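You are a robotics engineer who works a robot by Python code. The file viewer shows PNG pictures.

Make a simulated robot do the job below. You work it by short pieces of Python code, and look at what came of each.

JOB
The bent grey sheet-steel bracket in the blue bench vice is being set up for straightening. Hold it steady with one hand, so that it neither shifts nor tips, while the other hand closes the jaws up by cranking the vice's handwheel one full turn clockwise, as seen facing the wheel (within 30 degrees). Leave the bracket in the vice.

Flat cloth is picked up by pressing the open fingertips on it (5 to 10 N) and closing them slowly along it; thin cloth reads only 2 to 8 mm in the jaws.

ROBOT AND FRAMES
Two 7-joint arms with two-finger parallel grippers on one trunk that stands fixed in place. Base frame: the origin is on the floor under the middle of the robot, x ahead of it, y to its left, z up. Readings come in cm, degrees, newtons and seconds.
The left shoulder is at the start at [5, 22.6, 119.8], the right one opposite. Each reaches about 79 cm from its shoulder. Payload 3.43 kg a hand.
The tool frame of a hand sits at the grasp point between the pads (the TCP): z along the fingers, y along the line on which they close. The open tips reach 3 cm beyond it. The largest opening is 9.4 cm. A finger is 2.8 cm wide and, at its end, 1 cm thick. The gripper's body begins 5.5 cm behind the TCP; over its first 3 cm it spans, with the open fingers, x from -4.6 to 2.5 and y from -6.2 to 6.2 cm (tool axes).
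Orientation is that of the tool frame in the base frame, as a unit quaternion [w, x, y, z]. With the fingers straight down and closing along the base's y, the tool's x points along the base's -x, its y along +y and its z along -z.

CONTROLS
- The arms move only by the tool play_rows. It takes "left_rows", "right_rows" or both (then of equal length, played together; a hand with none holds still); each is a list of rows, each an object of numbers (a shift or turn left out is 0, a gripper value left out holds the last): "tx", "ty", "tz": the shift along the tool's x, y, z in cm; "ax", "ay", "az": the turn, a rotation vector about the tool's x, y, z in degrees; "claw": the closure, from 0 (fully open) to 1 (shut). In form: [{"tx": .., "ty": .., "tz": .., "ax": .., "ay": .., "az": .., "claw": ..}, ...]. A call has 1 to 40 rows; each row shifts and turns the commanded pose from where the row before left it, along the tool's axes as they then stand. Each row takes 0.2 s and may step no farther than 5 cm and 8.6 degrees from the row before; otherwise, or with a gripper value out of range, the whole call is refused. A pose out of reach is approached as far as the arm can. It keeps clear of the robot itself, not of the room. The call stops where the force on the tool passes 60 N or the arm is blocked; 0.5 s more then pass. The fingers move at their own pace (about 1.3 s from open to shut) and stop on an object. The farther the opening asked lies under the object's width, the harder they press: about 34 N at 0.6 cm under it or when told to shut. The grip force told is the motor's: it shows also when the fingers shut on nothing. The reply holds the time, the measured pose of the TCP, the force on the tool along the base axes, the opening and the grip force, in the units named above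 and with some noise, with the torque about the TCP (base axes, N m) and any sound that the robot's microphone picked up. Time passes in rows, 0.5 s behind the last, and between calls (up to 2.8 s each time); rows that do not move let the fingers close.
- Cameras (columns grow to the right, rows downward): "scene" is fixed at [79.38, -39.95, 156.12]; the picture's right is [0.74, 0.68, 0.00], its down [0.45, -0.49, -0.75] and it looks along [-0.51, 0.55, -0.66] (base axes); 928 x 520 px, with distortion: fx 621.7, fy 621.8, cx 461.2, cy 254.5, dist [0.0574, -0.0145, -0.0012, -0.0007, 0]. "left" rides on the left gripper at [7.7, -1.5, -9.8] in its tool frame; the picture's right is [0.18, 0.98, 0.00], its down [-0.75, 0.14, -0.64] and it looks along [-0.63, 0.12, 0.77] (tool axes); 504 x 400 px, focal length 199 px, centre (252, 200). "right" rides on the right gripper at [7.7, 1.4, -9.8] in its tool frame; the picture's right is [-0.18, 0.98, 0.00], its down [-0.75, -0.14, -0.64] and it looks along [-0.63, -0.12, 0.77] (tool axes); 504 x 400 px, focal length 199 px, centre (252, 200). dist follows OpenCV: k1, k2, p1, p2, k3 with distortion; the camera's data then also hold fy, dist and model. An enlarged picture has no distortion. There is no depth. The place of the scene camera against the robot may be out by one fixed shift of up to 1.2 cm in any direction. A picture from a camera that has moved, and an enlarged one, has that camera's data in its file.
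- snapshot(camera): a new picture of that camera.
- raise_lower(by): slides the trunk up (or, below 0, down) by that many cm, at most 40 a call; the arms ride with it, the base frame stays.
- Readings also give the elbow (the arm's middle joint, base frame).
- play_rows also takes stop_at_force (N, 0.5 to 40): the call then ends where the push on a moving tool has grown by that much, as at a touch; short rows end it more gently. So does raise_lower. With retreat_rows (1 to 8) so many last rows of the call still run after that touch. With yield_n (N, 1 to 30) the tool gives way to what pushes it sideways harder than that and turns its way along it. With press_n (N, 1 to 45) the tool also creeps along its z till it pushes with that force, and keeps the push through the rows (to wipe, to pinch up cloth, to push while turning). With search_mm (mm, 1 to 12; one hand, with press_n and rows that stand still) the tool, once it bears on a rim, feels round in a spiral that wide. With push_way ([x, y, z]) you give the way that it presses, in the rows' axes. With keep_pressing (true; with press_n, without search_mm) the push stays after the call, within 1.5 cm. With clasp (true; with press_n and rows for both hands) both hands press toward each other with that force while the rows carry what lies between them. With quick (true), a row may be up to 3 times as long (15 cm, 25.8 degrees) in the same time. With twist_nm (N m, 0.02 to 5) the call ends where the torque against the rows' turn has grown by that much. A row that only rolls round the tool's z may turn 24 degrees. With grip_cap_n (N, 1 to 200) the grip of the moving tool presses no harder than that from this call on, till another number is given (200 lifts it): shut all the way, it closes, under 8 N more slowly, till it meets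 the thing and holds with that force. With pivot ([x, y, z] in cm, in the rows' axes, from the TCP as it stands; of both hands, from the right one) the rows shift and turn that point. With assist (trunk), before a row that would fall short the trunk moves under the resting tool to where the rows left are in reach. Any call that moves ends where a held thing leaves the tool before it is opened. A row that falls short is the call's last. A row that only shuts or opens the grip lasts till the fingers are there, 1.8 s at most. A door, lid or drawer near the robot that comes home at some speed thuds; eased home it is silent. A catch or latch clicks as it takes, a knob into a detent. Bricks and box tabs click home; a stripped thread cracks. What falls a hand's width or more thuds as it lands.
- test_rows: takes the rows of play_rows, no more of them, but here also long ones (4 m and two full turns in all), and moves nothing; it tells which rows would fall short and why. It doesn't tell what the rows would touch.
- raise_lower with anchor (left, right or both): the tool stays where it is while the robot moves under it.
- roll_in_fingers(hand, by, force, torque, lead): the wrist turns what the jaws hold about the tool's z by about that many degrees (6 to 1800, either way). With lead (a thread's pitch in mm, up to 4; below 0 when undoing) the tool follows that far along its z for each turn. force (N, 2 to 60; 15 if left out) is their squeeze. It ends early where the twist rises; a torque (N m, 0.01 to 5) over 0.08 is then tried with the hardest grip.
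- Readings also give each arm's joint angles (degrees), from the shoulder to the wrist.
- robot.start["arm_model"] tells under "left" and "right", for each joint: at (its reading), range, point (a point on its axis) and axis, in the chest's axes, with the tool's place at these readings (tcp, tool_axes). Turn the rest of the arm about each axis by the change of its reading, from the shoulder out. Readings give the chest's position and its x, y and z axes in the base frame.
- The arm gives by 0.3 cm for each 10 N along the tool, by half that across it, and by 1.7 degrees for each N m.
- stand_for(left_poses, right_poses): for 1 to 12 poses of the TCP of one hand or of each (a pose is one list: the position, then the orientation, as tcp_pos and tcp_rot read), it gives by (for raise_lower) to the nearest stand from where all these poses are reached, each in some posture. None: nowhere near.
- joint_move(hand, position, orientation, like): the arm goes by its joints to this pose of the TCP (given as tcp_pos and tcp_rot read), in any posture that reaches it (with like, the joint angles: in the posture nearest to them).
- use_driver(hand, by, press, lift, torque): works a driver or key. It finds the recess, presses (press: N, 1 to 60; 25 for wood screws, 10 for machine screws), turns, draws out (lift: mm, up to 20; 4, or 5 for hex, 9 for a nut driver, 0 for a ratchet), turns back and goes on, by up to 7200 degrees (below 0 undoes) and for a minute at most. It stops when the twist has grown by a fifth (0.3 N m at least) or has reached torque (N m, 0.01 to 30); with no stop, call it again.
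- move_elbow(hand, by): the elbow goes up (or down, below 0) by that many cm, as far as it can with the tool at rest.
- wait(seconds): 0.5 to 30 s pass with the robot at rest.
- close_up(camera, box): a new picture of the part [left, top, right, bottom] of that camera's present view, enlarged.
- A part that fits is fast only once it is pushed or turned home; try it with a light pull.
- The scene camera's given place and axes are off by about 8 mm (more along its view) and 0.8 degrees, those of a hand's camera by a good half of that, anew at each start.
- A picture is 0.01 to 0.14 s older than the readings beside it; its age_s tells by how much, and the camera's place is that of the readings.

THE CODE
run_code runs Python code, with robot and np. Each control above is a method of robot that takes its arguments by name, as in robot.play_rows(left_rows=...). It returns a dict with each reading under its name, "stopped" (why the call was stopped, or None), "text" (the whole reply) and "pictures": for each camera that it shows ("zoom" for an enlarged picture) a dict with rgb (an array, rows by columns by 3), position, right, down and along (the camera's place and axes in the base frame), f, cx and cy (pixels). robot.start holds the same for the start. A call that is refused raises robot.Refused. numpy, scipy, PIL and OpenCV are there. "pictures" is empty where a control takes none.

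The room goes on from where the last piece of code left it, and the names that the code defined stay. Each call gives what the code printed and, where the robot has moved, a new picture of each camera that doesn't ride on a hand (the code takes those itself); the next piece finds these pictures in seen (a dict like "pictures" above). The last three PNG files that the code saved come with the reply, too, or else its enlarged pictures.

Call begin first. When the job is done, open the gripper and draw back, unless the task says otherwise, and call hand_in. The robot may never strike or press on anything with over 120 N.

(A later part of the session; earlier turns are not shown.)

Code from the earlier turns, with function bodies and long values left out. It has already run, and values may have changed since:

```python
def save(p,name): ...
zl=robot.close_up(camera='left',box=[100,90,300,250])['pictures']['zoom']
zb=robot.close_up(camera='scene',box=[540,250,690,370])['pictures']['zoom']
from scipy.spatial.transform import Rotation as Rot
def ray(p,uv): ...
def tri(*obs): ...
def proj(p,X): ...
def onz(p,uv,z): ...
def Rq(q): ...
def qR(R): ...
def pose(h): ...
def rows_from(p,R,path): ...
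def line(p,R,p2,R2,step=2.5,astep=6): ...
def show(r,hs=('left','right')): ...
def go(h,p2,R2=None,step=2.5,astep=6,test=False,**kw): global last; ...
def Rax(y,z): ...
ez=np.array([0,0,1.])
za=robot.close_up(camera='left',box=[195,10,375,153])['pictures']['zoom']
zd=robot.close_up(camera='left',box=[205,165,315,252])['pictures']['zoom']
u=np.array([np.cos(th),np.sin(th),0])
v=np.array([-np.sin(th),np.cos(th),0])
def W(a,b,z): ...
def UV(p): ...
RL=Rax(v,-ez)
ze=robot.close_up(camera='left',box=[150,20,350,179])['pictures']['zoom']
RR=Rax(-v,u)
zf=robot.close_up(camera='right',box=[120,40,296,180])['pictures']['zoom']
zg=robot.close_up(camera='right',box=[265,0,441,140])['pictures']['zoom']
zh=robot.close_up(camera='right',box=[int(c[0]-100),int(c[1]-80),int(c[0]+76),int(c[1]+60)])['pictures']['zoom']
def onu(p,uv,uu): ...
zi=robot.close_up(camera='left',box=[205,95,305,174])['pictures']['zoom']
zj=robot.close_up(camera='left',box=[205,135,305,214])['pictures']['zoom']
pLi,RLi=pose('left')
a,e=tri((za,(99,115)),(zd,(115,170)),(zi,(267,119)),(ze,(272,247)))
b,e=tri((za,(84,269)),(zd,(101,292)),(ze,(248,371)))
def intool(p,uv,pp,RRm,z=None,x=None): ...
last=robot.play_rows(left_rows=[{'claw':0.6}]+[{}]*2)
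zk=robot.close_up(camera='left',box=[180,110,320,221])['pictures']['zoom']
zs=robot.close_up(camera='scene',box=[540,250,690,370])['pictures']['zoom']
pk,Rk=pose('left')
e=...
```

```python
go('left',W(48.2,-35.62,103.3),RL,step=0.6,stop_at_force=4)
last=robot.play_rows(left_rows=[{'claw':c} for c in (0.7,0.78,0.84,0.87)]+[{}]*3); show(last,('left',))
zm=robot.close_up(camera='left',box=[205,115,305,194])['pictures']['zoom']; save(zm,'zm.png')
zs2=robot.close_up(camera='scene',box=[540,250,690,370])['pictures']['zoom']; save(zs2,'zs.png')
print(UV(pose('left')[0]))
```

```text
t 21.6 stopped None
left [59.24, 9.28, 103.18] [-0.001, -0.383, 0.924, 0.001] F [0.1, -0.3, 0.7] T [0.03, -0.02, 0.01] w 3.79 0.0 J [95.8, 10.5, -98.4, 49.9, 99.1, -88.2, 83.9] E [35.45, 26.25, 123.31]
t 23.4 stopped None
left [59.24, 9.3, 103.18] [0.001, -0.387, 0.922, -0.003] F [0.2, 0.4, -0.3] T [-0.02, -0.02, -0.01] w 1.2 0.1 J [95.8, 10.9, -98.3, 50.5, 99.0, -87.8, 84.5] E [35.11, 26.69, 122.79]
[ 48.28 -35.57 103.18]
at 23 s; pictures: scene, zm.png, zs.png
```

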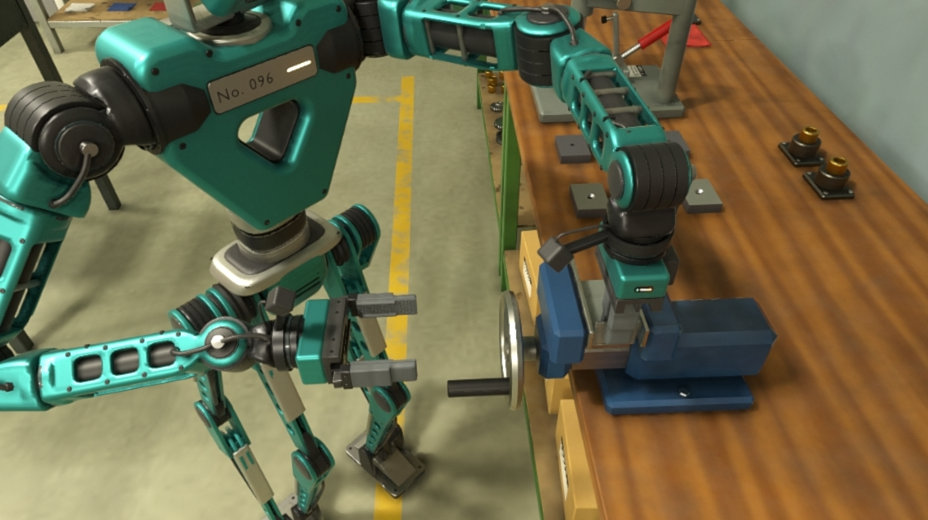

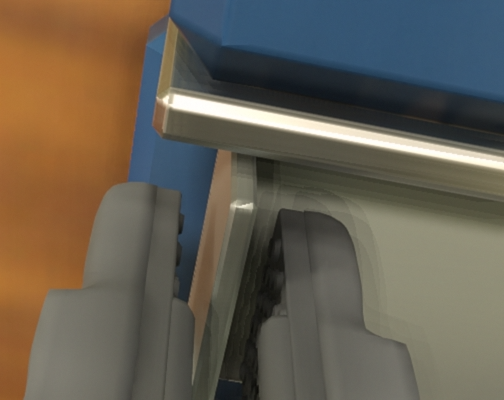

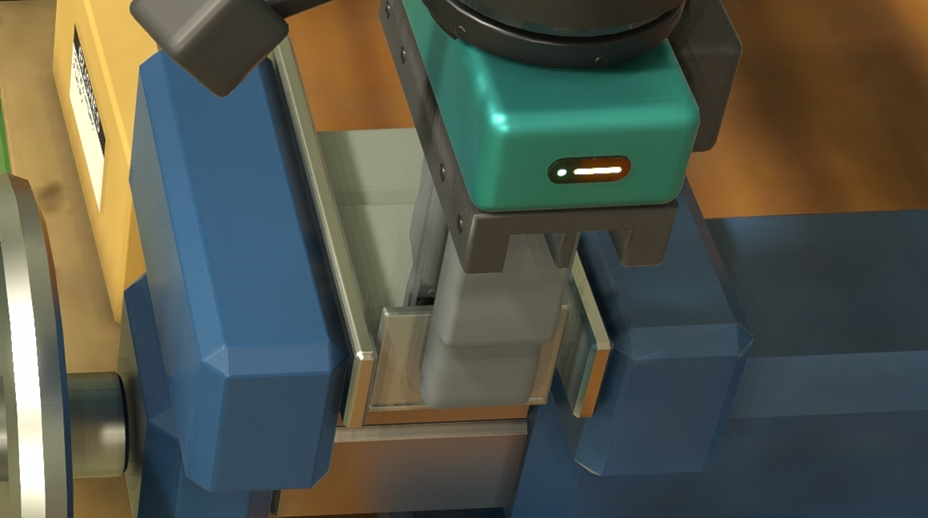

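```python
pm,Rm=pose('left')
print('tips',intool(zm,(181,192),pm,Rm,z=3),intool(zm,(282,210),pm,Rm,z=3))
print('mid',intool(zm,(194,340),pm,Rm,x=1.4),intool(zm,(259,350),pm,Rm,x=1.4))
print('grooves',intool(zm,(135,370),pm,Rm,x=1.4),intool(zm,(324,385),pm,Rm,x=1.4))
for zt in (102.5,102.8):
    print(zt,[intool(zm,uv,pm,Rm,z=pm[2]-zt) for uv in [(231,205),(252,208),(193,395),(216,398)]])
print(intool(zm,(216,152),pm,Rm,x=2.4))
```

```text
tips [ 1.28 -1.    3.  ] [1.27 0.42 3.  ]
mid [ 1.4  -0.72 -0.63] [ 1.4   0.   -0.63]
grooves [ 1.4  -1.32 -1.32] [ 1.4   0.71 -1.1 ]
102.5 [array([ 2.4 , -0.5 ,  0.68]), array([ 2.41, -0.26,  0.68]), array([-0.38, -0.5 ,  0.68]), array([-0.37, -0.19,  0.68])]
102.8 [array([ 2.55, -0.53,  0.38]), array([ 2.56, -0.29,  0.38]), array([-0.15, -0.52,  0.38]), array([-0.14, -0.23,  0.38])]
[ 2.4  -0.69  1.99]
at 23 s; pictures: none, as the robot has not moved
```

```python
last=robot.play_rows(left_rows=[{'ty':-0.06},{},{}]); show(last,('left',))
last=robot.play_rows(left_rows=[{'claw':1.0}]+[{}]*6,grip_cap_n=6); show(last,('left',))
last=robot.play_rows(left_rows=[{'claw':1.0}]+[{}]*6,grip_cap_n=25); show(last,('left',))
zn=robot.close_up(camera='left',box=[205,115,305,194])['pictures']['zoom']; save(zn,'zn.png')
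zs3=robot.close_up(camera='scene',box=[540,250,690,370])['pictures']['zoom']; save(zs3,'zs.png')
print(last['text'])
```

```text
t 24.1 stopped None
left [59.16, 9.21, 103.1] [0.001, -0.387, 0.922, -0.003] F [0.9, -0.1, 0.2] T [0.0, -0.01, -0.01] w 1.2 0.1 J [95.8, 10.6, -98.3, 50.0, 99.0, -87.9, 84.3] E [35.23, 25.95, 122.62]
t 26.3 stopped None
left [59.15, 9.21, 103.09] [0.001, -0.386, 0.923, -0.002] F [0.2, -0.1, 0.0] T [0.04, 0.06, 0.03] w 0.27 8.2 J [95.8, 10.5, -98.3, 49.9, 99.0, -88.0, 84.2] E [35.23, 25.95, 122.62]
t 27.8 stopped None
left [59.15, 9.21, 103.09] [0.001, -0.386, 0.923, -0.001] F [0.0, 0.6, -0.8] T [0.02, 0.0, 0.02] w 0.27 19.4 J [95.7, 10.4, -98.3, 49.7, 99.0, -88.1, 84.1] E [34.82, 25.91, 122.46]
time: 27.8
left_tcp_pos: [59.15, 9.21, 103.09]
left_tcp_rot: [0.001, -0.386, 0.923, -0.001]
left_contact_force: [0.0, 0.6, -0.8]
left_mean force: [0.38, 0.12, 0.23]
left_wrist_torque: [0.02, 0.0, 0.02]
left_gripper_width: 0.27
left_gripper_force: 19.4
left_joint angles: [95.7, 10.4, -98.3, 49.7, 99.0, -88.1, 84.1]
left_elbow: [34.82, 25.91, 122.46]
right_tcp_pos: [39.16, -7.72, 98.97]
right_tcp_rot: [-0.274, 0.652, 0.274, 0.652]
right_contact_force: [0.8, 0.5, 0.0]
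right_mean force: [-0.06, 0.11, 0.09]
right_wrist_torque: [0.04, 0.04, 0.02]
right_gripper_width: 9.4
right_gripper_force: 0.0
right_joint angles: [0.5, 46.6, -38.4, 128.4, -19.5, -7.9, -125.6]
right_elbow: [6.97, -43.91, 98.34]
left joints allow a turn about the tool's z of: [250.0, -90.0]
trunk travel left (down, up): [-22.5, 4.2]
chest position: [0.0, 0.04, 119.95]
chest axes: [[1.0, 0.0, 0.0], [0.0, 1.0, 0.0], [0.0, 0.0, 1.0]]
at 28 s; pictures: scene, zn.png, zs.png
```

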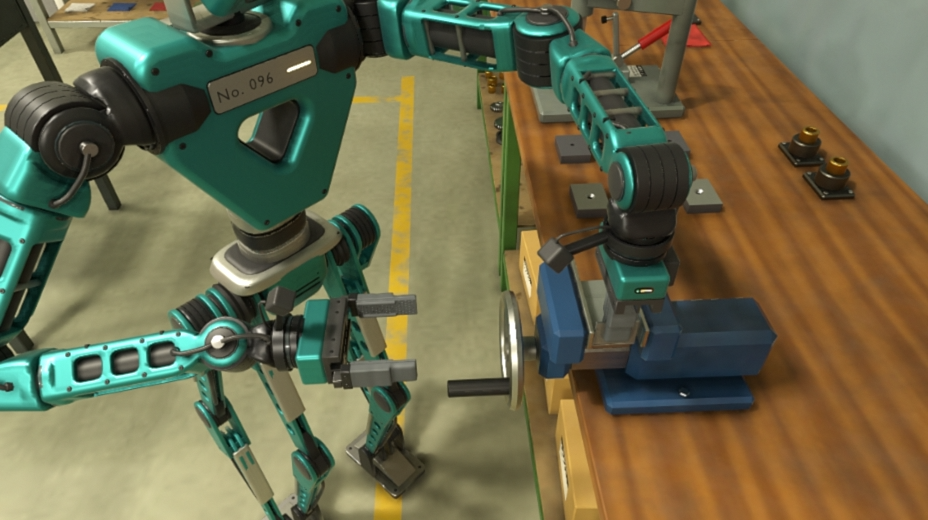

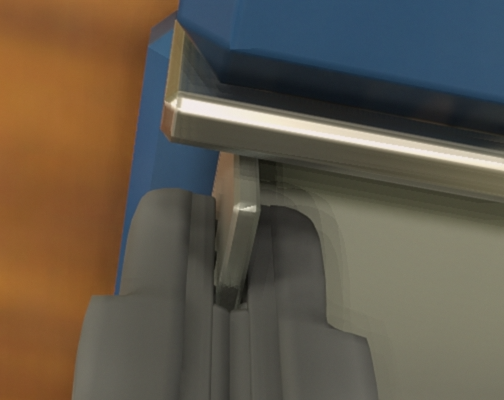

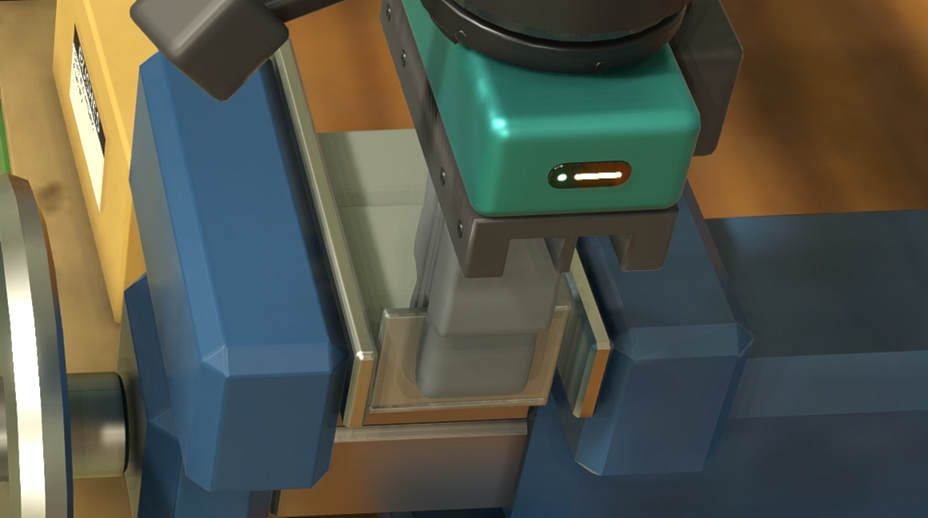

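```python
go('right',W(23,-36.1,91.8),RR,step=2)
last=robot.play_rows(right_rows=[{'claw':0.45}]+[{}]*2)
go('right',W(31.3,-36.1,91.8),RR,step=1,stop_at_force=5); show(last,('left',))
zo=robot.close_up(camera='right',box=[160,70,360,229])['pictures']['zoom']; save(zo,'zo.png')
zs4=robot.close_up(camera='scene',box=[400,280,580,440])['pictures']['zoom']; save(zs4,'zs.png')
print(UV(pose('right')[0]))
```

```text
t 29.0 stopped None
right [41.53, -9.15, 91.81] [-0.272, 0.652, 0.271, 0.654] F [-0.2, -0.6, 0.0] T [-0.02, -0.01, 0.01] w 9.4 0.0 J [-3.8, 38.6, -33.7, 112.6, -24.0, 6.7, -127.3] E [5.07, -40.91, 95.89]
t 34.4 stopped None
right [47.62, -2.95, 91.85] [-0.272, 0.652, 0.272, 0.653] F [-0.5, -0.7, 0.1] T [0.0, 0.01, -0.02] w 5.2 0.0 J [13.2, 29.4, -44.9, 101.1, -25.2, 1.1, -124.9] E [12.76, -36.13, 93.98]
t 34.4 stopped None
left [59.15, 9.21, 103.09] [0.0, -0.386, 0.922, 0.001] F [-1.2, -0.1, -0.5] T [0.02, -0.02, -0.01] w 0.27 19.3 J [95.7, 10.4, -98.3, 49.7, 99.0, -88.1, 84.2] E [34.82, 25.91, 122.46]
[ 31.4  -35.92  91.85]
at 34 s; pictures: scene, zo.png, zs.png
```

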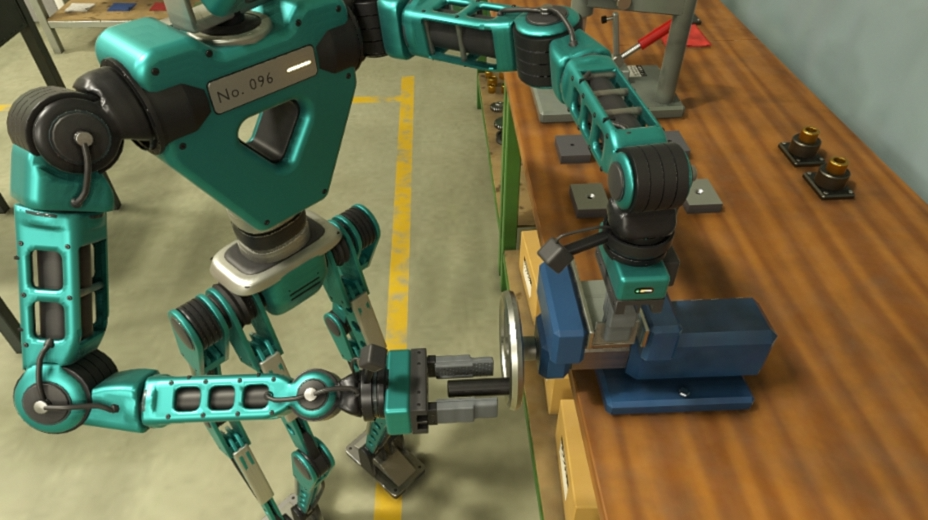

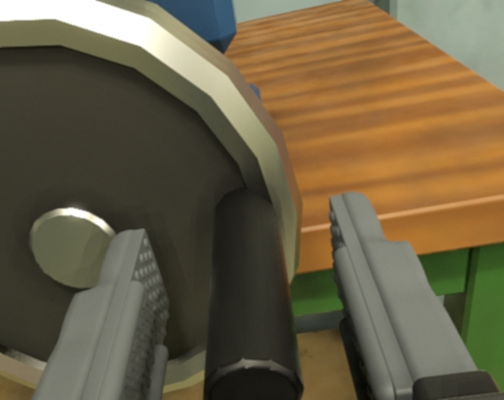

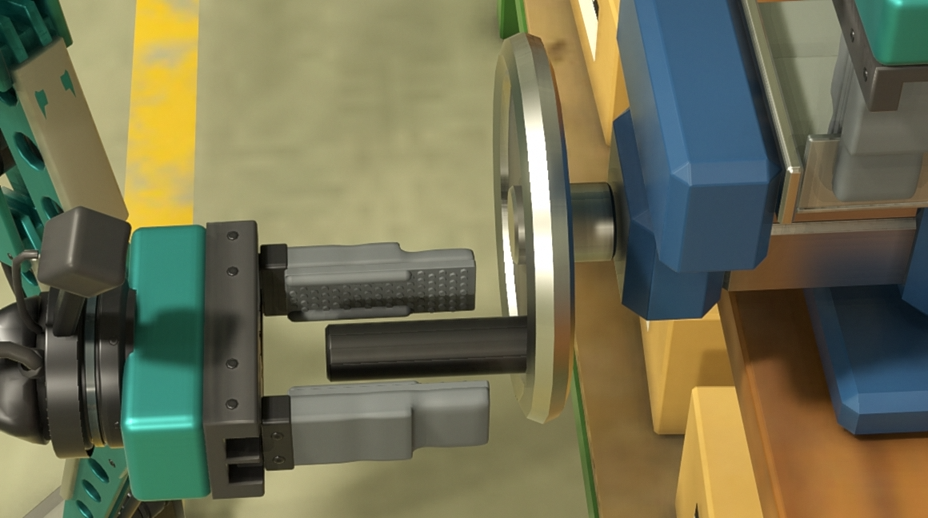

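```python
po,Ro=pose('right')
print('tips',intool(zo,(146,230),po,Ro,z=3),intool(zo,(331,196),po,Ro,z=3))
print('handle',[intool(zo,uv,po,Ro,x=0) for uv in [(215,240),(279,228),(206,370),(299,352)]])
print('hub',UV(tri((zf,(245,242)),(zg,(90,139)),(zh,(216,193)),(zo,(74,250)))[0]), UV(onu(zo,(74,250),36.5)))
print('tip top',intool(zo,(252,368),po,Ro,z=-2.8))
cv,cz,rad=-30.2,91.78,5.95
def circ(a): return np.array([0,cv-rad*np.cos(np.radians(a)),cz-rad*np.sin(np.radians(a))])
path=[(W(31.4,*circ(a)[1:]),RR) for a in np.arange(10,361,10)]
print(robot.test_rows(right_rows=rows_from(po,Ro,path))['text'])
```

```text
tips [ 1.32 -2.36  3.  ] [1.38 2.92 3.  ]
handle [array([-0.  , -0.64,  4.13]), array([0.  , 1.4 , 4.21]), array([ 0.  , -0.71, -1.67]), array([ 0.  ,  1.43, -1.5 ])]
hub [ 36.48 -30.39  91.78] [ 36.5  -30.31  91.83]
tip top [ 0.97  0.47 -2.8 ]
every row is in reach
at 34 s; pictures: scene
```

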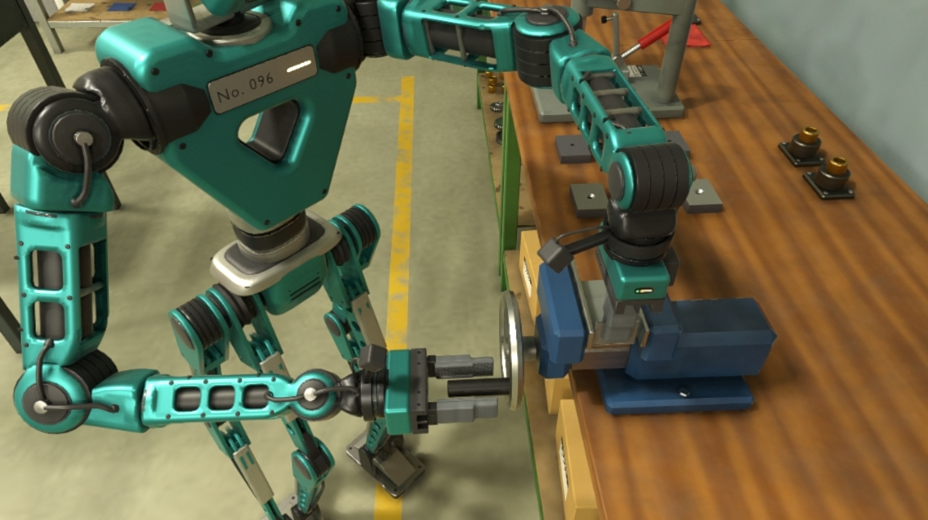

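```python
last=robot.play_rows(right_rows=[{'ty':0.08},{}]); 
last=robot.play_rows(right_rows=[{'claw':1.0}]+[{}]*7,grip_cap_n=20); show(last)
print(last['right_mean force'],last['left_mean force'],UV(pose('right')[0]))
zp=robot.close_up(camera='right',box=[160,70,360,229])['pictures']['zoom']; save(zp,'zo.png')
```

```text
t 37.8 stopped None
left [59.15, 9.21, 103.09] [0.0, -0.386, 0.922, 0.001] F [-0.9, 0.4, -0.3] T [0.03, 0.02, -0.01] w 0.27 20.4 J [95.7, 10.4, -98.3, 49.7, 99.0, -88.1, 84.2] E [34.82, 25.91, 122.46]
right [47.9, -3.15, 92.02] [-0.271, 0.654, 0.271, 0.653] F [2.1, -2.8, 0.1] T [-0.07, 0.09, -0.31] w 2.17 20.4 J [13.2, 29.4, -44.8, 101.0, -25.2, 1.0, -124.8] E [12.58, -36.43, 93.81]
[0.79, -0.8, -0.12] [-0.03, 0.04, 0.0] [ 31.45 -36.26  92.02]
at 38 s; pictures: scene, zo.png
```

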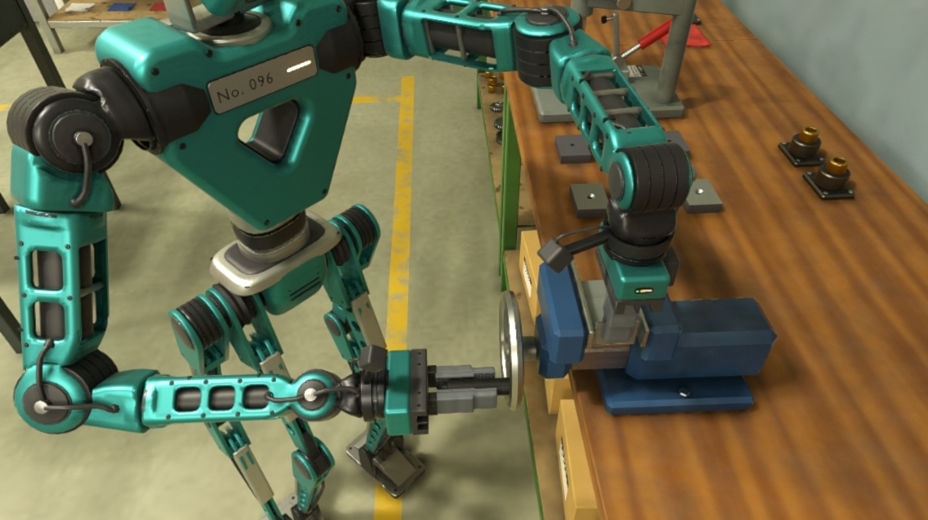

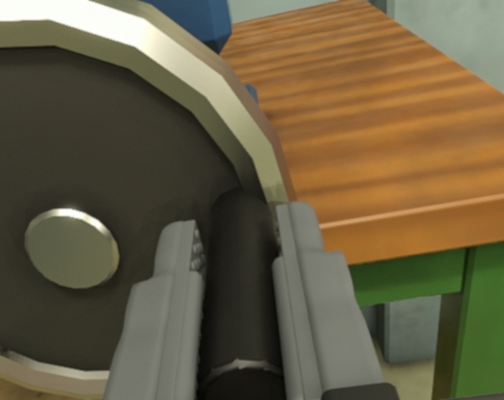

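```python
ang=0.0; rad=6.0
def crank(da,step=5,dz=0,dx=0,dy=0,**kw):
    global ang,last
    n=int(np.ceil(abs(da)/step)); A=np.radians(np.linspace(ang,ang+da,n+1))
    X=-rad*np.sin(A); Y=rad*np.cos(A)
    rows=[dict(tx=float(X[i+1]-X[i]+dx/n),ty=float(Y[i+1]-Y[i]+dy/n),tz=float(dz/n)) for i in range(n)]
    last=robot.play_rows(right_rows=rows+[{},{},{}],**kw)
    ang+=da
    rep()
def rep():
    show(last)
    F=np.array(last.get('right_mean force',last['right_contact_force'])); a=np.radians(ang)
    er=-v*np.cos(a)-ez*np.sin(a); et=v*np.sin(a)-ez*np.cos(a)
    print('ang',ang,'pos',UV(pose('right')[0]),'Fr %.1f Ft %.1f Fu %.1f'%(F@er,F@et,F@u),'T uvz',UV(np.array(last['right_wrist_torque'])),'leftF',UV(np.array(last.get('left_mean force',last['left_contact_force']))),'leftpos',UV(pose('left')[0]))
    for l in last['text'].split('\n'):
        if 'sound' in l or 'hear' in l or 'micro' in l: print(l)
crank(45)
save(robot.snapshot(camera='right')['pictures']['right'],'r.png')
save(robot.close_up(camera='left',box=[205,115,305,194])['pictures']['zoom'],'zn.png')
```

```text
t 40.3 stopped None
left [59.17, 9.24, 103.09] [0.0, -0.387, 0.922, -0.001] F [-0.1, -0.2, 1.1] T [-0.01, 0.01, 0.01] w 0.27 19.4 J [96.3, 10.5, -98.7, 49.7, 99.7, -88.2, 84.1] E [34.82, 25.91, 122.46]
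right [46.88, -2.12, 87.78] [-0.274, 0.654, 0.269, 0.651] F [6.8, -5.0, 5.2] T [-0.12, 0.37, -0.36] w 2.16 19.3 J [8.6, 24.1, -42.0, 95.3, -23.7, 6.3, -132.5] E [10.52, -33.77, 92.31]
ang 45.0 pos [ 31.47 -34.81  87.78] Fr 3.9 Ft -10.5 Fu 1.6 T uvz [ 0.18  0.35 -0.36] leftF [-0.71  0.04  0.43] leftpos [ 48.19 -35.56 103.09]
at 40 s; pictures: scene, r.png, zn.png
```

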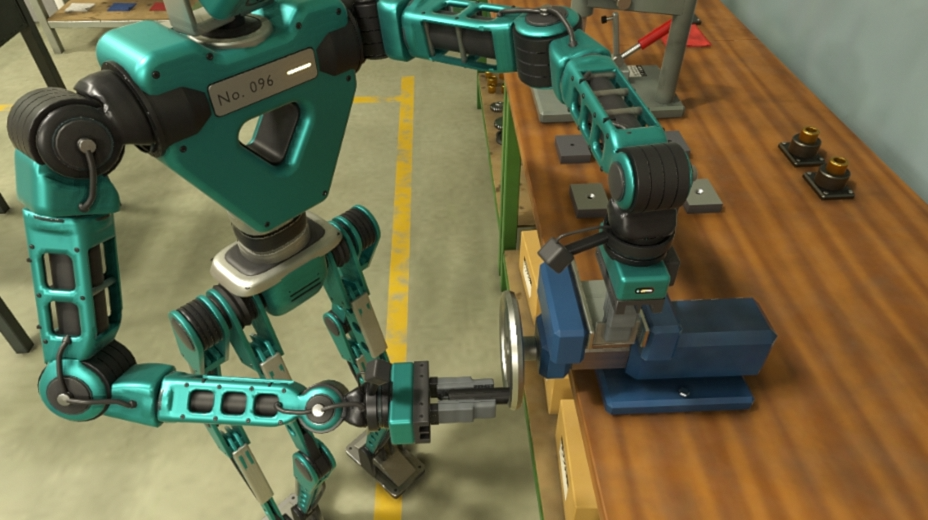

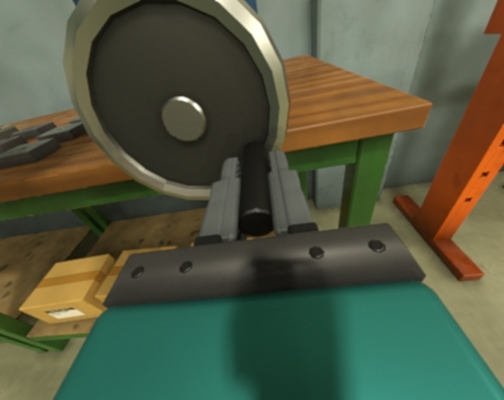

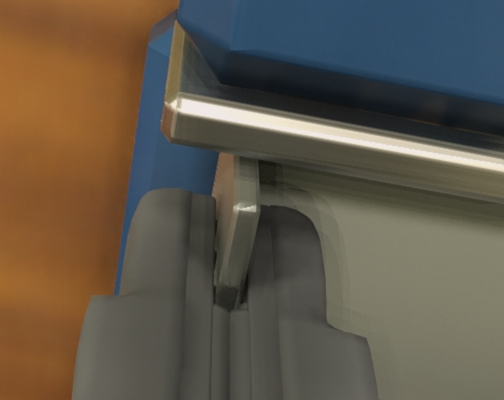

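```python
crank(45)
R4=robot.snapshot(camera='right')['pictures']['right']; save(R4,'r.png')
zs5=robot.close_up(camera='scene',box=[540,250,690,370])['pictures']['zoom']; save(zs5,'zs.png')
def rollrows(da,step=6,dz=0):
    # tool y tangential; hub lies at tool +x
    n=int(np.ceil(abs(da)/step)); d=np.radians(da/n)
    return [dict(tx=float(rad*(1-np.cos(d))),ty=float(-rad*np.sin(d)),tz=dz/n,az=da/n) for i in range(n)]
print(robot.test_rows(right_rows=rollrows(270,7.5))['text'])
print(last['text'])
```

```text
t 43.0 stopped None
left [59.39, 9.26, 103.16] [0.0, -0.386, 0.923, 0.0] F [-0.3, -0.4, 1.3] T [-0.02, 0.0, 0.02] w 0.27 20.1 J [96.3, 10.5, -98.7, 49.8, 99.7, -88.2, 84.1] E [34.82, 25.91, 122.46]
right [44.01, 0.75, 85.74] [-0.273, 0.655, 0.269, 0.651] F [12.2, -5.3, 0.4] T [0.18, 0.25, -0.16] w 2.17 21.3 J [2.6, 18.3, -40.6, 94.4, -27.4, 7.3, -136.8] E [8.06, -30.91, 90.7]
ang 90.0 pos [ 31.49 -30.75  85.74] Fr 0.0 Ft -13.2 Fu 5.1 T uvz [ 0.3   0.05 -0.16] leftF [-0.55 -0.12  1.23] leftpos [ 48.36 -35.7  103.16]
every row is in reach
time: 43.0
left_tcp_pos: [59.39, 9.26, 103.16]
left_tcp_rot: [0.0, -0.386, 0.923, 0.0]
left_contact_force: [-0.3, -0.4, 1.3]
left_mean force: [-0.3, -0.47, 1.23]
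left_wrist_torque: [-0.02, 0.0, 0.02]
left_gripper_width: 0.27
left_gripper_force: 20.1
left_joint angles: [96.3, 10.5, -98.7, 49.8, 99.7, -88.2, 84.1]
left_elbow: [34.82, 25.91, 122.46]
right_tcp_pos: [44.01, 0.75, 85.74]
right_tcp_rot: [-0.273, 0.655, 0.269, 0.651]
right_contact_force: [12.2, -5.3, 0.4]
right_mean force: [12.93, -5.69, -0.01]
right_wrist_torque: [0.18, 0.25, -0.16]
right_gripper_width: 2.17
right_gripper_force: 21.3
right_joint angles: [2.6, 18.3, -40.6, 94.4, -27.4, 7.3, -136.8]
right_elbow: [8.06, -30.91, 90.7]
right joints allow a turn about the tool's z of: [360.0, -70.0]
trunk travel left (down, up): [-22.5, 4.2]
chest position: [0.13, -0.08, 119.72]
chest axes: [[1.0, 0.0, -0.0011], [0.0, 1.0, 0.0005], [0.0011, -0.0005, 1.0]]
at 43 s; pictures: scene, r.png, zs.png
```

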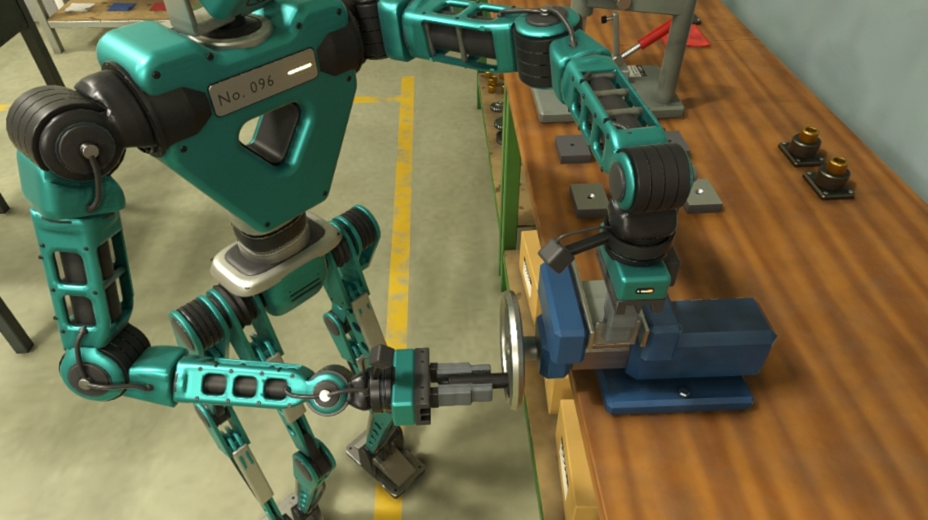

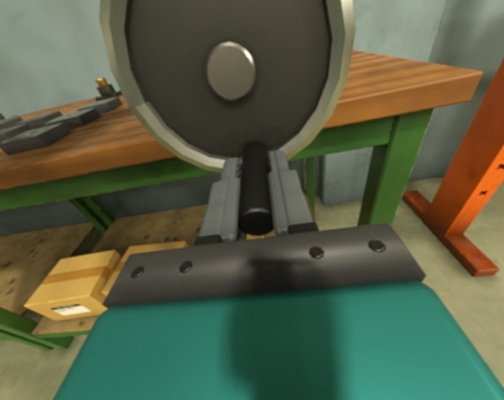

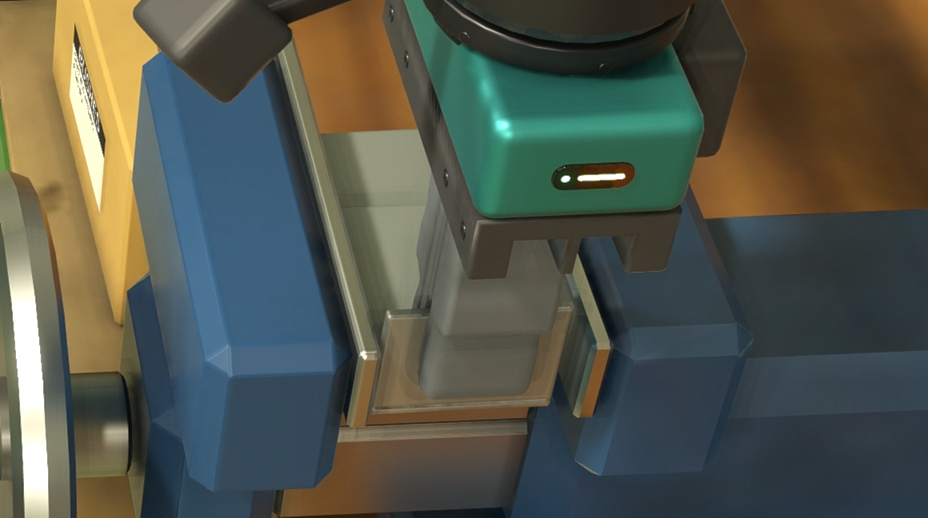

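```python
zq=robot.close_up(camera='right',box=[130,40,370,230])['pictures']['zoom']; save(zq,'zo.png')
pq,Rq_=pose('right')
print('hub',intool(R4,(232,70),pq,Rq_,z=5.1),UV(onu(R4,(232,70),36.58)))
print('handle tip top',intool(R4,(257,209),pq,Rq_,z=-2.75), 'before',intool(zp,(240,366),pq,Rq_,z=-2.75))
```

```text
hub [ 6.23 -0.24  5.1 ] [ 36.58 -30.58  91.96]
handle tip top [ 1.37  0.36 -2.75] before [ 7.11  5.56 -2.75]
at 43 s; pictures: zo.png
```

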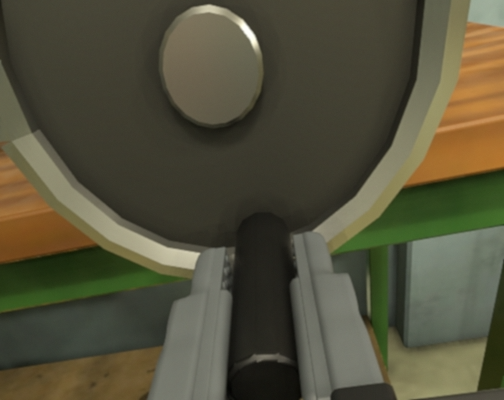

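```python
piv=np.array([6.15,-0.15,0]); lead=0.4
def roll(da,step=5,ex=(0,0,0),**kw):
    global ang,last
    n=int(np.ceil(abs(da)/step)); d=da/n
    t=piv-Rot.from_rotvec([0,0,d],degrees=True).apply(piv)+np.array(ex)/n
    rows=[dict(tx=float(t[0]),ty=float(t[1]),tz=float(t[2]+lead*d/360),az=float(d)) for i in range(n)]
    last=robot.play_rows(right_rows=rows+[{},{},{}],**kw); ang+=da; rep()
roll(60,ex=(0,0,0.12))
save(robot.snapshot(camera='right')['pictures']['right'],'r.png')
save(robot.close_up(camera='scene',box=[540,250,690,370])['pictures']['zoom'],'zs.png')
```

```text
t 46.2 stopped None
left [59.37, 9.27, 103.16] [0.0, -0.386, 0.923, 0.0] F [0.1, 0.5, 1.2] T [0.04, 0.0, -0.01] w 0.27 19.6 J [96.3, 10.5, -98.7, 49.7, 99.6, -88.2, 84.0] E [34.82, 25.91, 122.46]
right [40.03, 4.93, 88.44] [-0.563, 0.701, -0.093, 0.427] F [4.0, -5.7, 0.0] T [-0.11, 0.29, -0.13] w 2.16 20.9 J [-1.5, 15.4, -44.0, 102.7, -2.8, -0.9, -107.1] E [5.52, -29.44, 89.99]
ang 150.0 pos [ 31.66 -24.99  88.44] Fr -5.5 Ft -4.2 Fu -2.5 T uvz [ 0.13  0.28 -0.13] leftF [ 0.51 -0.7   1.03] leftpos [ 48.35 -35.68 103.16]
at 46 s; pictures: scene, r.png, zs.png
```

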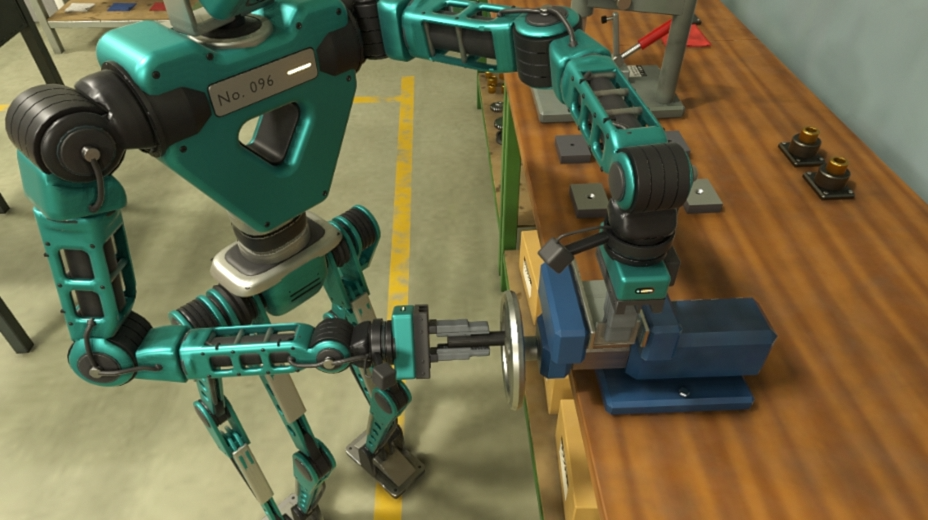

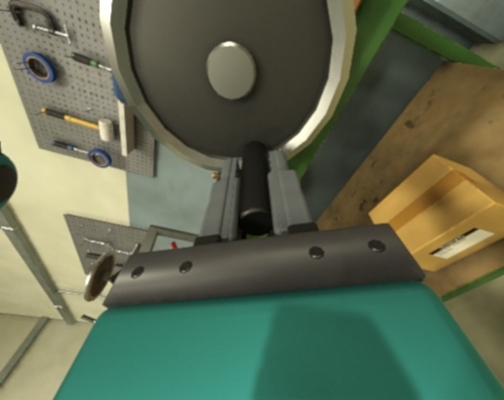

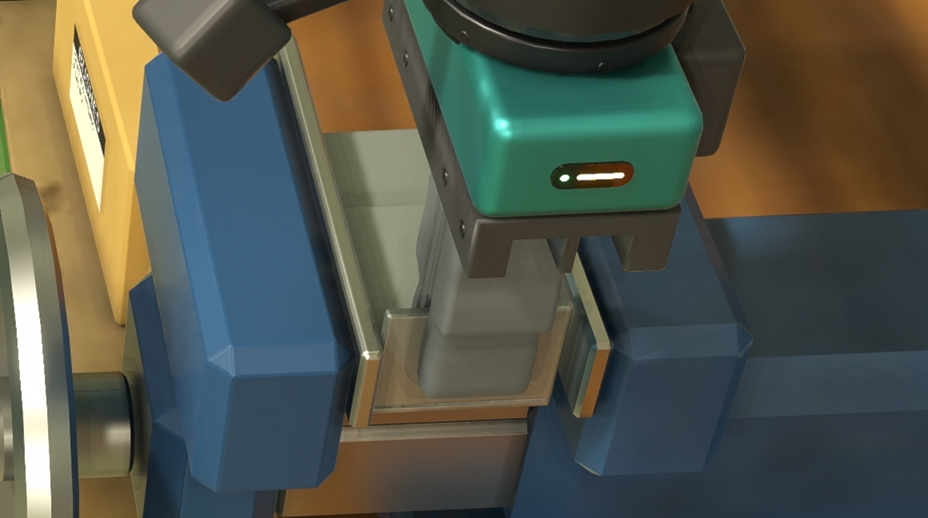

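```python
roll(70,ex=(0.1,0,-0.04))
save(robot.snapshot(camera='right')['pictures']['right'],'r.png')
save(robot.close_up(camera='scene',box=[540,250,690,370])['pictures']['zoom'],'zs.png')
```

```text
t 49.7 stopped None
left [59.34, 9.32, 103.23] [0.0, -0.386, 0.923, 0.0] F [1.0, -0.8, 0.8] T [0.03, -0.04, -0.01] w 0.27 19.8 J [96.2, 10.5, -98.8, 49.7, 99.6, -88.1, 84.1] E [34.82, 25.91, 122.46]
right [40.33, 4.85, 95.81] [0.707, -0.52, 0.479, -0.027] F [-2.1, 2.0, -10.8] T [0.35, -0.12, -0.33] w 2.17 20.6 J [-5.9, 8.1, -34.8, 115.7, 32.1, -18.2, -77.1] E [3.38, -25.41, 89.37]
ang 220.0 pos [ 31.82 -25.26  95.81] Fr -4.0 Ft -10.7 Fu -0.1 T uvz [ 0.16 -0.33 -0.33] leftF [-0.02 -0.11  0.67] leftpos [ 48.36 -35.62 103.23]
at 50 s; pictures: scene, r.png, zs.png
```

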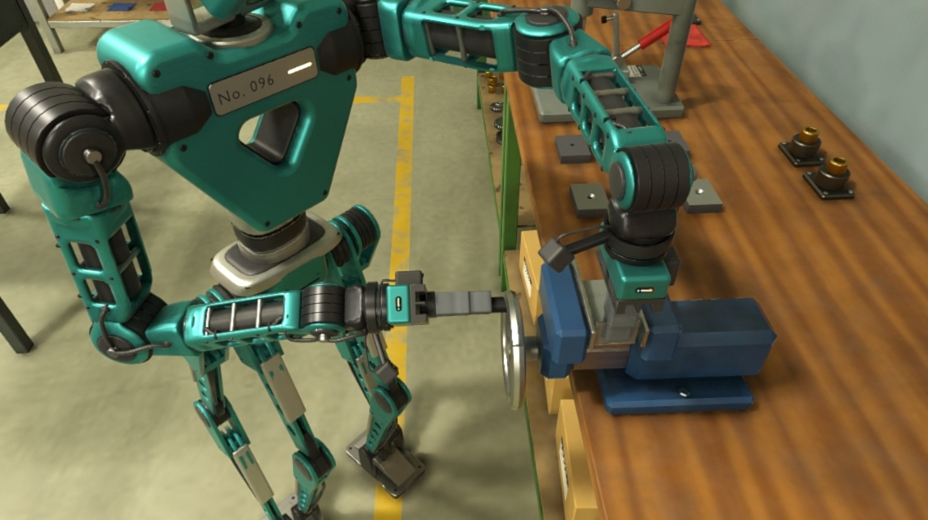

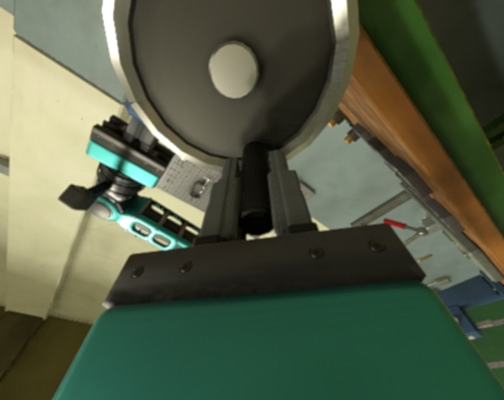

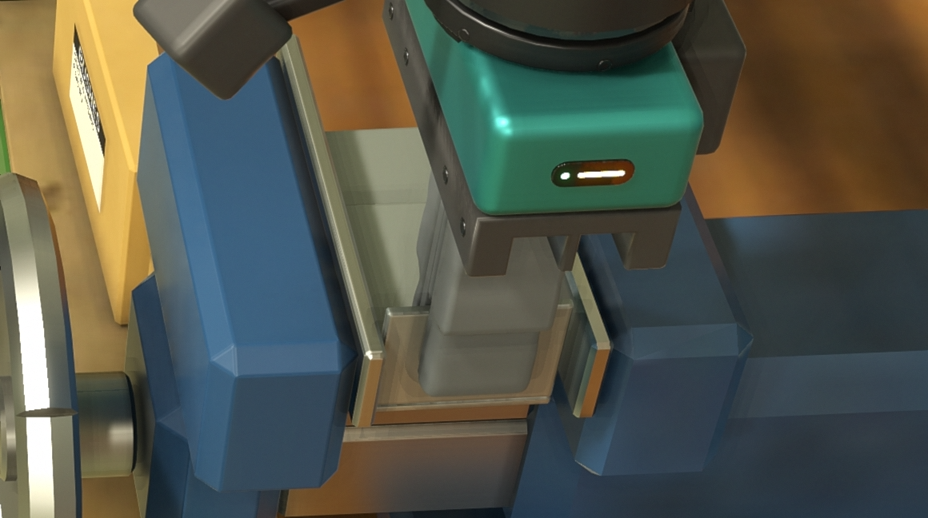

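```python
roll(70,ex=(0.1,0,0))
save(robot.close_up(camera='left',box=[205,115,305,194])['pictures']['zoom'],'zn.png')
save(robot.close_up(camera='scene',box=[540,250,690,370])['pictures']['zoom'],'zs.png')
```

```text
t 53.2 stopped None
left [59.3, 9.32, 103.23] [0.0, -0.386, 0.923, 0.0] F [0.1, 0.8, -0.1] T [0.04, 0.02, -0.04] w 0.27 19.5 J [96.2, 10.5, -98.7, 49.7, 99.6, -88.2, 84.0] E [34.82, 25.91, 122.46]
right [45.02, 0.11, 98.08] [0.596, -0.151, 0.691, 0.381] F [-7.8, 2.1, -6.7] T [0.29, -0.26, -0.2] w 2.17 20.9 J [-4.2, -0.5, -17.9, 114.9, 53.9, -34.5, -30.2] E [4.56, -21.49, 89.64]
ang 290.0 pos [ 31.75 -31.92  98.08] Fr -7.8 Ft -4.0 Fu -2.8 T uvz [ 0.02 -0.39 -0.2 ] leftF [ 0.57 -0.46  0.15] leftpos [ 48.34 -35.59 103.23]
at 53 s; pictures: scene, zn.png, zs.png
```

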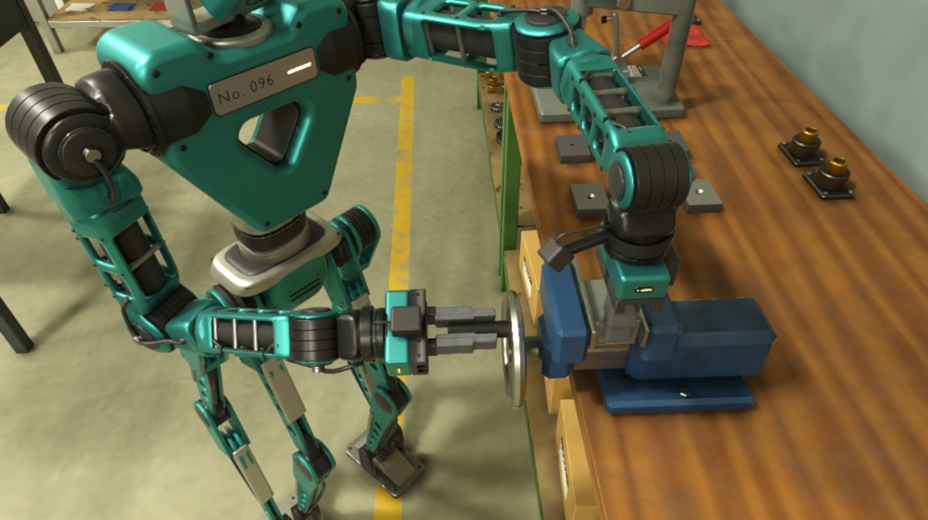

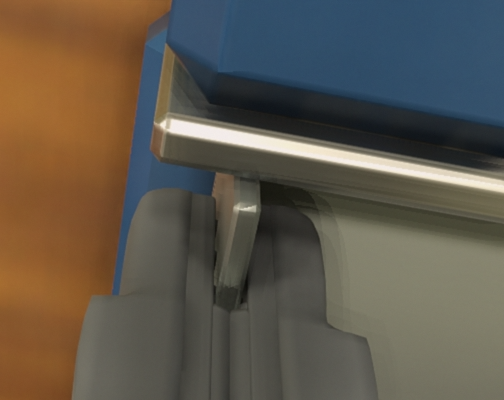

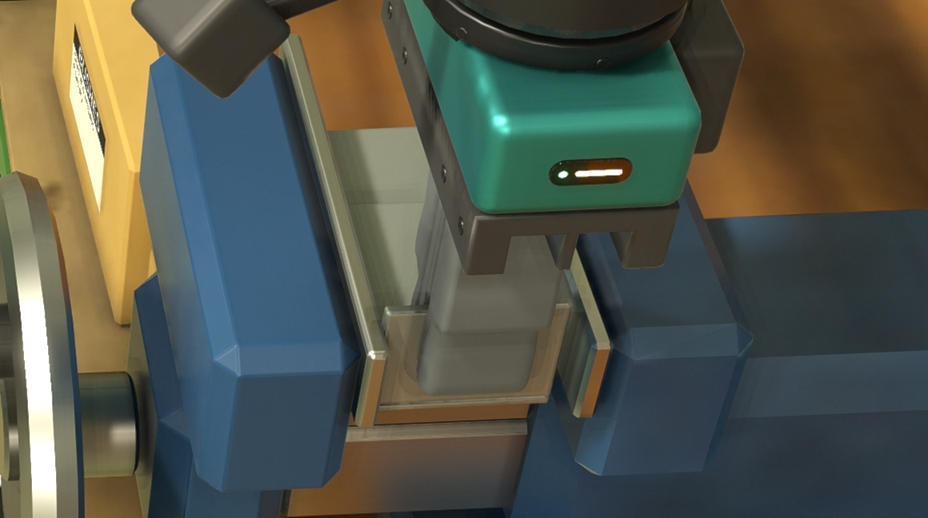

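```python
roll(40,ex=(0.12,0,-0.04))
Fl=np.linalg.norm(last['left_mean force']); Fr=np.linalg.norm(last['right_mean force'])
if last['stopped'] is None and Fl<5 and Fr<20:
    roll(34)
p=UV(pose('right')[0]); print('wheel angle',np.degrees(np.arctan2(-(p[2]-91.85),-(p[1]+30.15)))+360)
save(robot.close_up(camera='left',box=[205,115,305,194])['pictures']['zoom'],'zn.png')
save(robot.close_up(camera='scene',box=[540,250,690,370])['pictures']['zoom'],'zs.png')
save(robot.close_up(camera='scene',box=[420,280,580,420])['pictures']['zoom'],'zw2.png')
```

```text
t 55.5 stopped None
left [59.26, 9.3, 103.21] [0.001, -0.384, 0.923, -0.001] F [2.0, 0.8, 0.2] T [0.07, -0.02, -0.14] w 0.27 19.6 J [96.3, 10.5, -98.8, 49.8, 99.5, -88.1, 83.9] E [35.11, 26.02, 122.8]
right [47.32, -2.25, 95.75] [0.43, 0.092, 0.701, 0.561] F [-7.2, 1.0, 4.4] T [-0.03, 0.13, -0.24] w 2.16 20.5 J [-2.1, -0.8, -12.4, 108.2, 65.2, -36.4, -1.4] E [5.86, -21.84, 89.34]
ang 330.0 pos [ 31.69 -35.22  95.75] Fr -3.0 Ft -7.2 Fu -3.9 T uvz [ 0.07  0.11 -0.24] leftF [ 1.67 -0.48  0.17] leftpos [ 48.29 -35.58 103.21]
t 57.6 stopped None
left [59.29, 9.33, 103.2] [0.001, -0.384, 0.923, -0.001] F [2.1, 2.6, -0.3] T [0.08, -0.02, -0.17] w 0.27 19.3 J [96.2, 10.5, -98.8, 49.7, 99.5, -88.1, 83.8] E [35.31, 26.35, 122.86]
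right [48.35, -3.1, 92.27] [0.244, 0.293, 0.644, 0.663] F [-2.4, -3.8, 7.9] T [-0.29, 0.36, 0.29] w 2.18 20.1 J [-1.9, -1.7, -9.8, 101.2, 74.9, -36.9, 20.5] E [6.17, -21.31, 89.1]
ang 364.0 pos [ 31.81 -36.55  92.27] Fr 0.2 Ft -7.8 Fu -4.1 T uvz [0.05 0.46 0.29] leftF [ 3.09  0.45 -0.35] leftpos [ 48.34 -35.58 103.2 ]
wheel angle 356.2439895252109
at 58 s; pictures: scene, zn.png, zs.png, zw2.png
```

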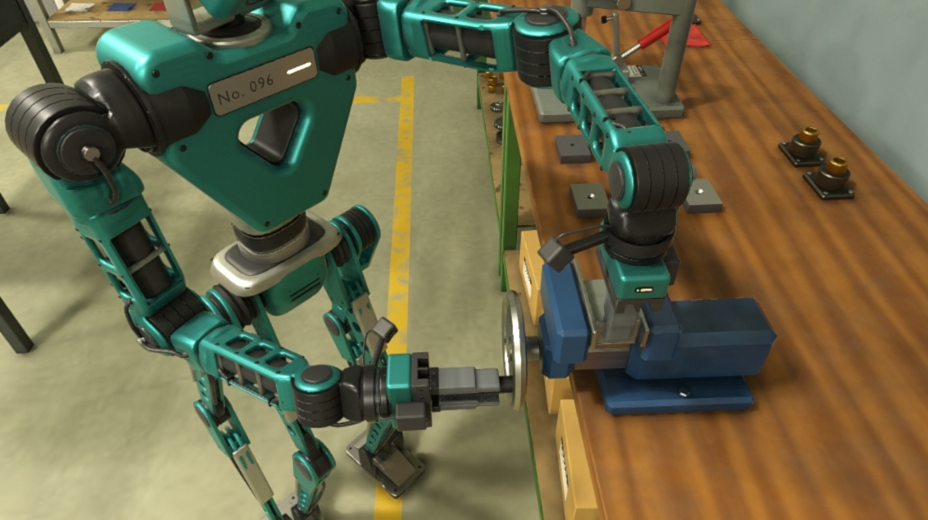

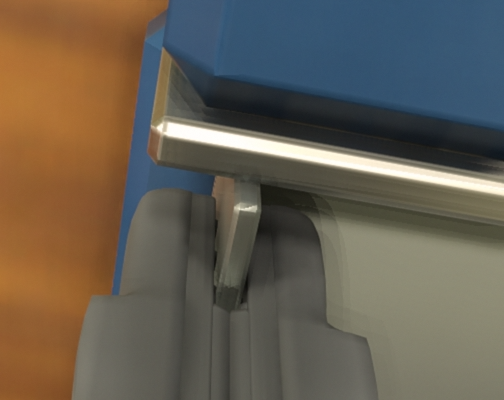

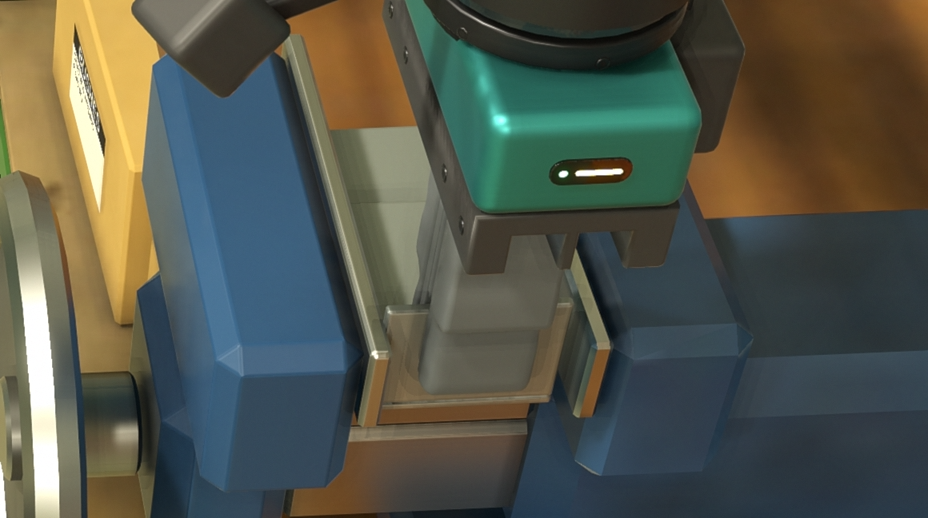

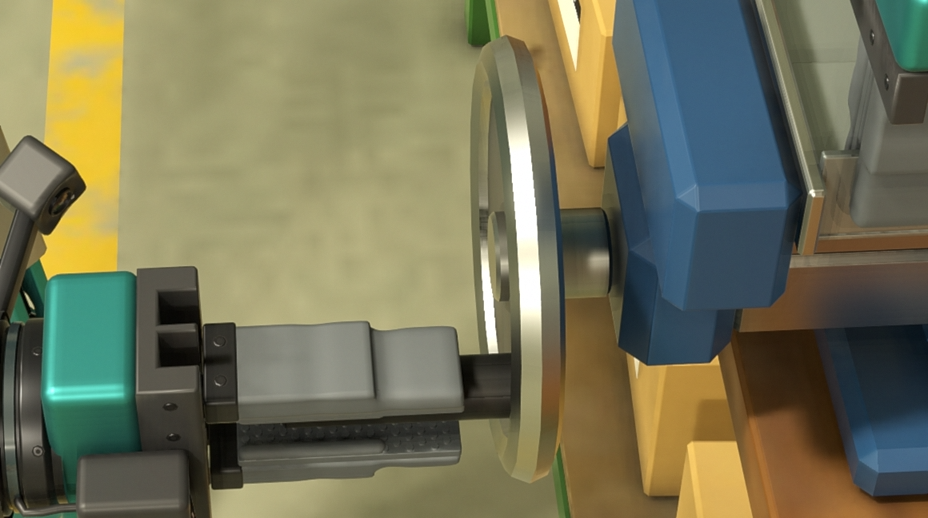

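```python
roll(4,ex=(0,0,-0.06))
last=robot.play_rows(right_rows=[{'claw':0.74},{},{'claw':0.65},{'claw':0.55},{'claw':0.45},{},{},{}]); show(last)
last=robot.play_rows(right_rows=[{'tz':-1.0}]*3+[{'tz':-2.0}]*5+[{}]); show(last)
save(robot.close_up(camera='scene',box=[420,280,580,420])['pictures']['zoom'],'zw2.png')
save(robot.close_up(camera='scene',box=[540,250,690,370])['pictures']['zoom'],'zs.png')
```

```text
t 58.5 stopped None
left [59.3, 9.33, 103.2] [0.0, -0.384, 0.923, 0.0] F [1.3, 2.1, -0.2] T [0.07, 0.0, -0.13] w 0.27 19.5 J [96.2, 10.5, -98.8, 49.7, 99.5, -88.2, 83.8] E [35.31, 26.35, 122.86]
right [48.23, -3.09, 91.96] [0.223, 0.316, 0.633, 0.671] F [0.1, -2.8, 8.9] T [-0.38, 0.6, -0.14] w 2.18 20.2 J [-2.1, -2.1, -9.3, 100.5, 75.8, -37.2, 22.9] E [5.78, -21.33, 89.48]
ang 368.0 pos [ 31.73 -36.46  91.96] Fr 1.1 Ft -8.3 Fu -2.1 T uvz [ 0.16  0.69 -0.14] leftF [2.87 0.14 0.2 ] leftpos [ 48.34 -35.59 103.2 ]
t 61.8 stopped None
left [59.3, 9.25, 103.21] [0.0, -0.384, 0.923, -0.001] F [1.7, 1.1, 1.7] T [0.05, 0.0, -0.12] w 0.27 19.8 J [96.3, 10.5, -98.7, 49.7, 99.6, -88.2, 83.8] E [35.05, 26.3, 122.74]
right [48.21, -3.07, 91.99] [0.223, 0.315, 0.632, 0.672] F [0.4, -1.0, 0.6] T [-0.01, 0.0, -0.03] w 5.22 0.1 J [-2.2, -2.1, -9.4, 100.6, 76.2, -37.0, 22.5] E [5.64, -20.85, 89.59]
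t 63.9 stopped None
left [59.3, 9.25, 103.21] [0.001, -0.384, 0.923, -0.001] F [2.0, 0.9, 0.6] T [0.0, -0.01, -0.12] w 0.27 19.8 J [96.3, 10.5, -98.7, 49.7, 99.5, -88.2, 83.8] E [35.05, 26.3, 122.74]
right [38.84, -12.18, 91.12] [0.22, 0.314, 0.635, 0.671] F [-0.2, 0.0, 1.0] T [-0.03, -0.02, 0.0] w 5.22 0.0 J [-21.1, 7.5, 1.2, 115.5, 92.6, -43.5, 14.6] E [-4.03, -26.45, 91.05]
at 64 s; pictures: scene, zw2.png, zs.png
```

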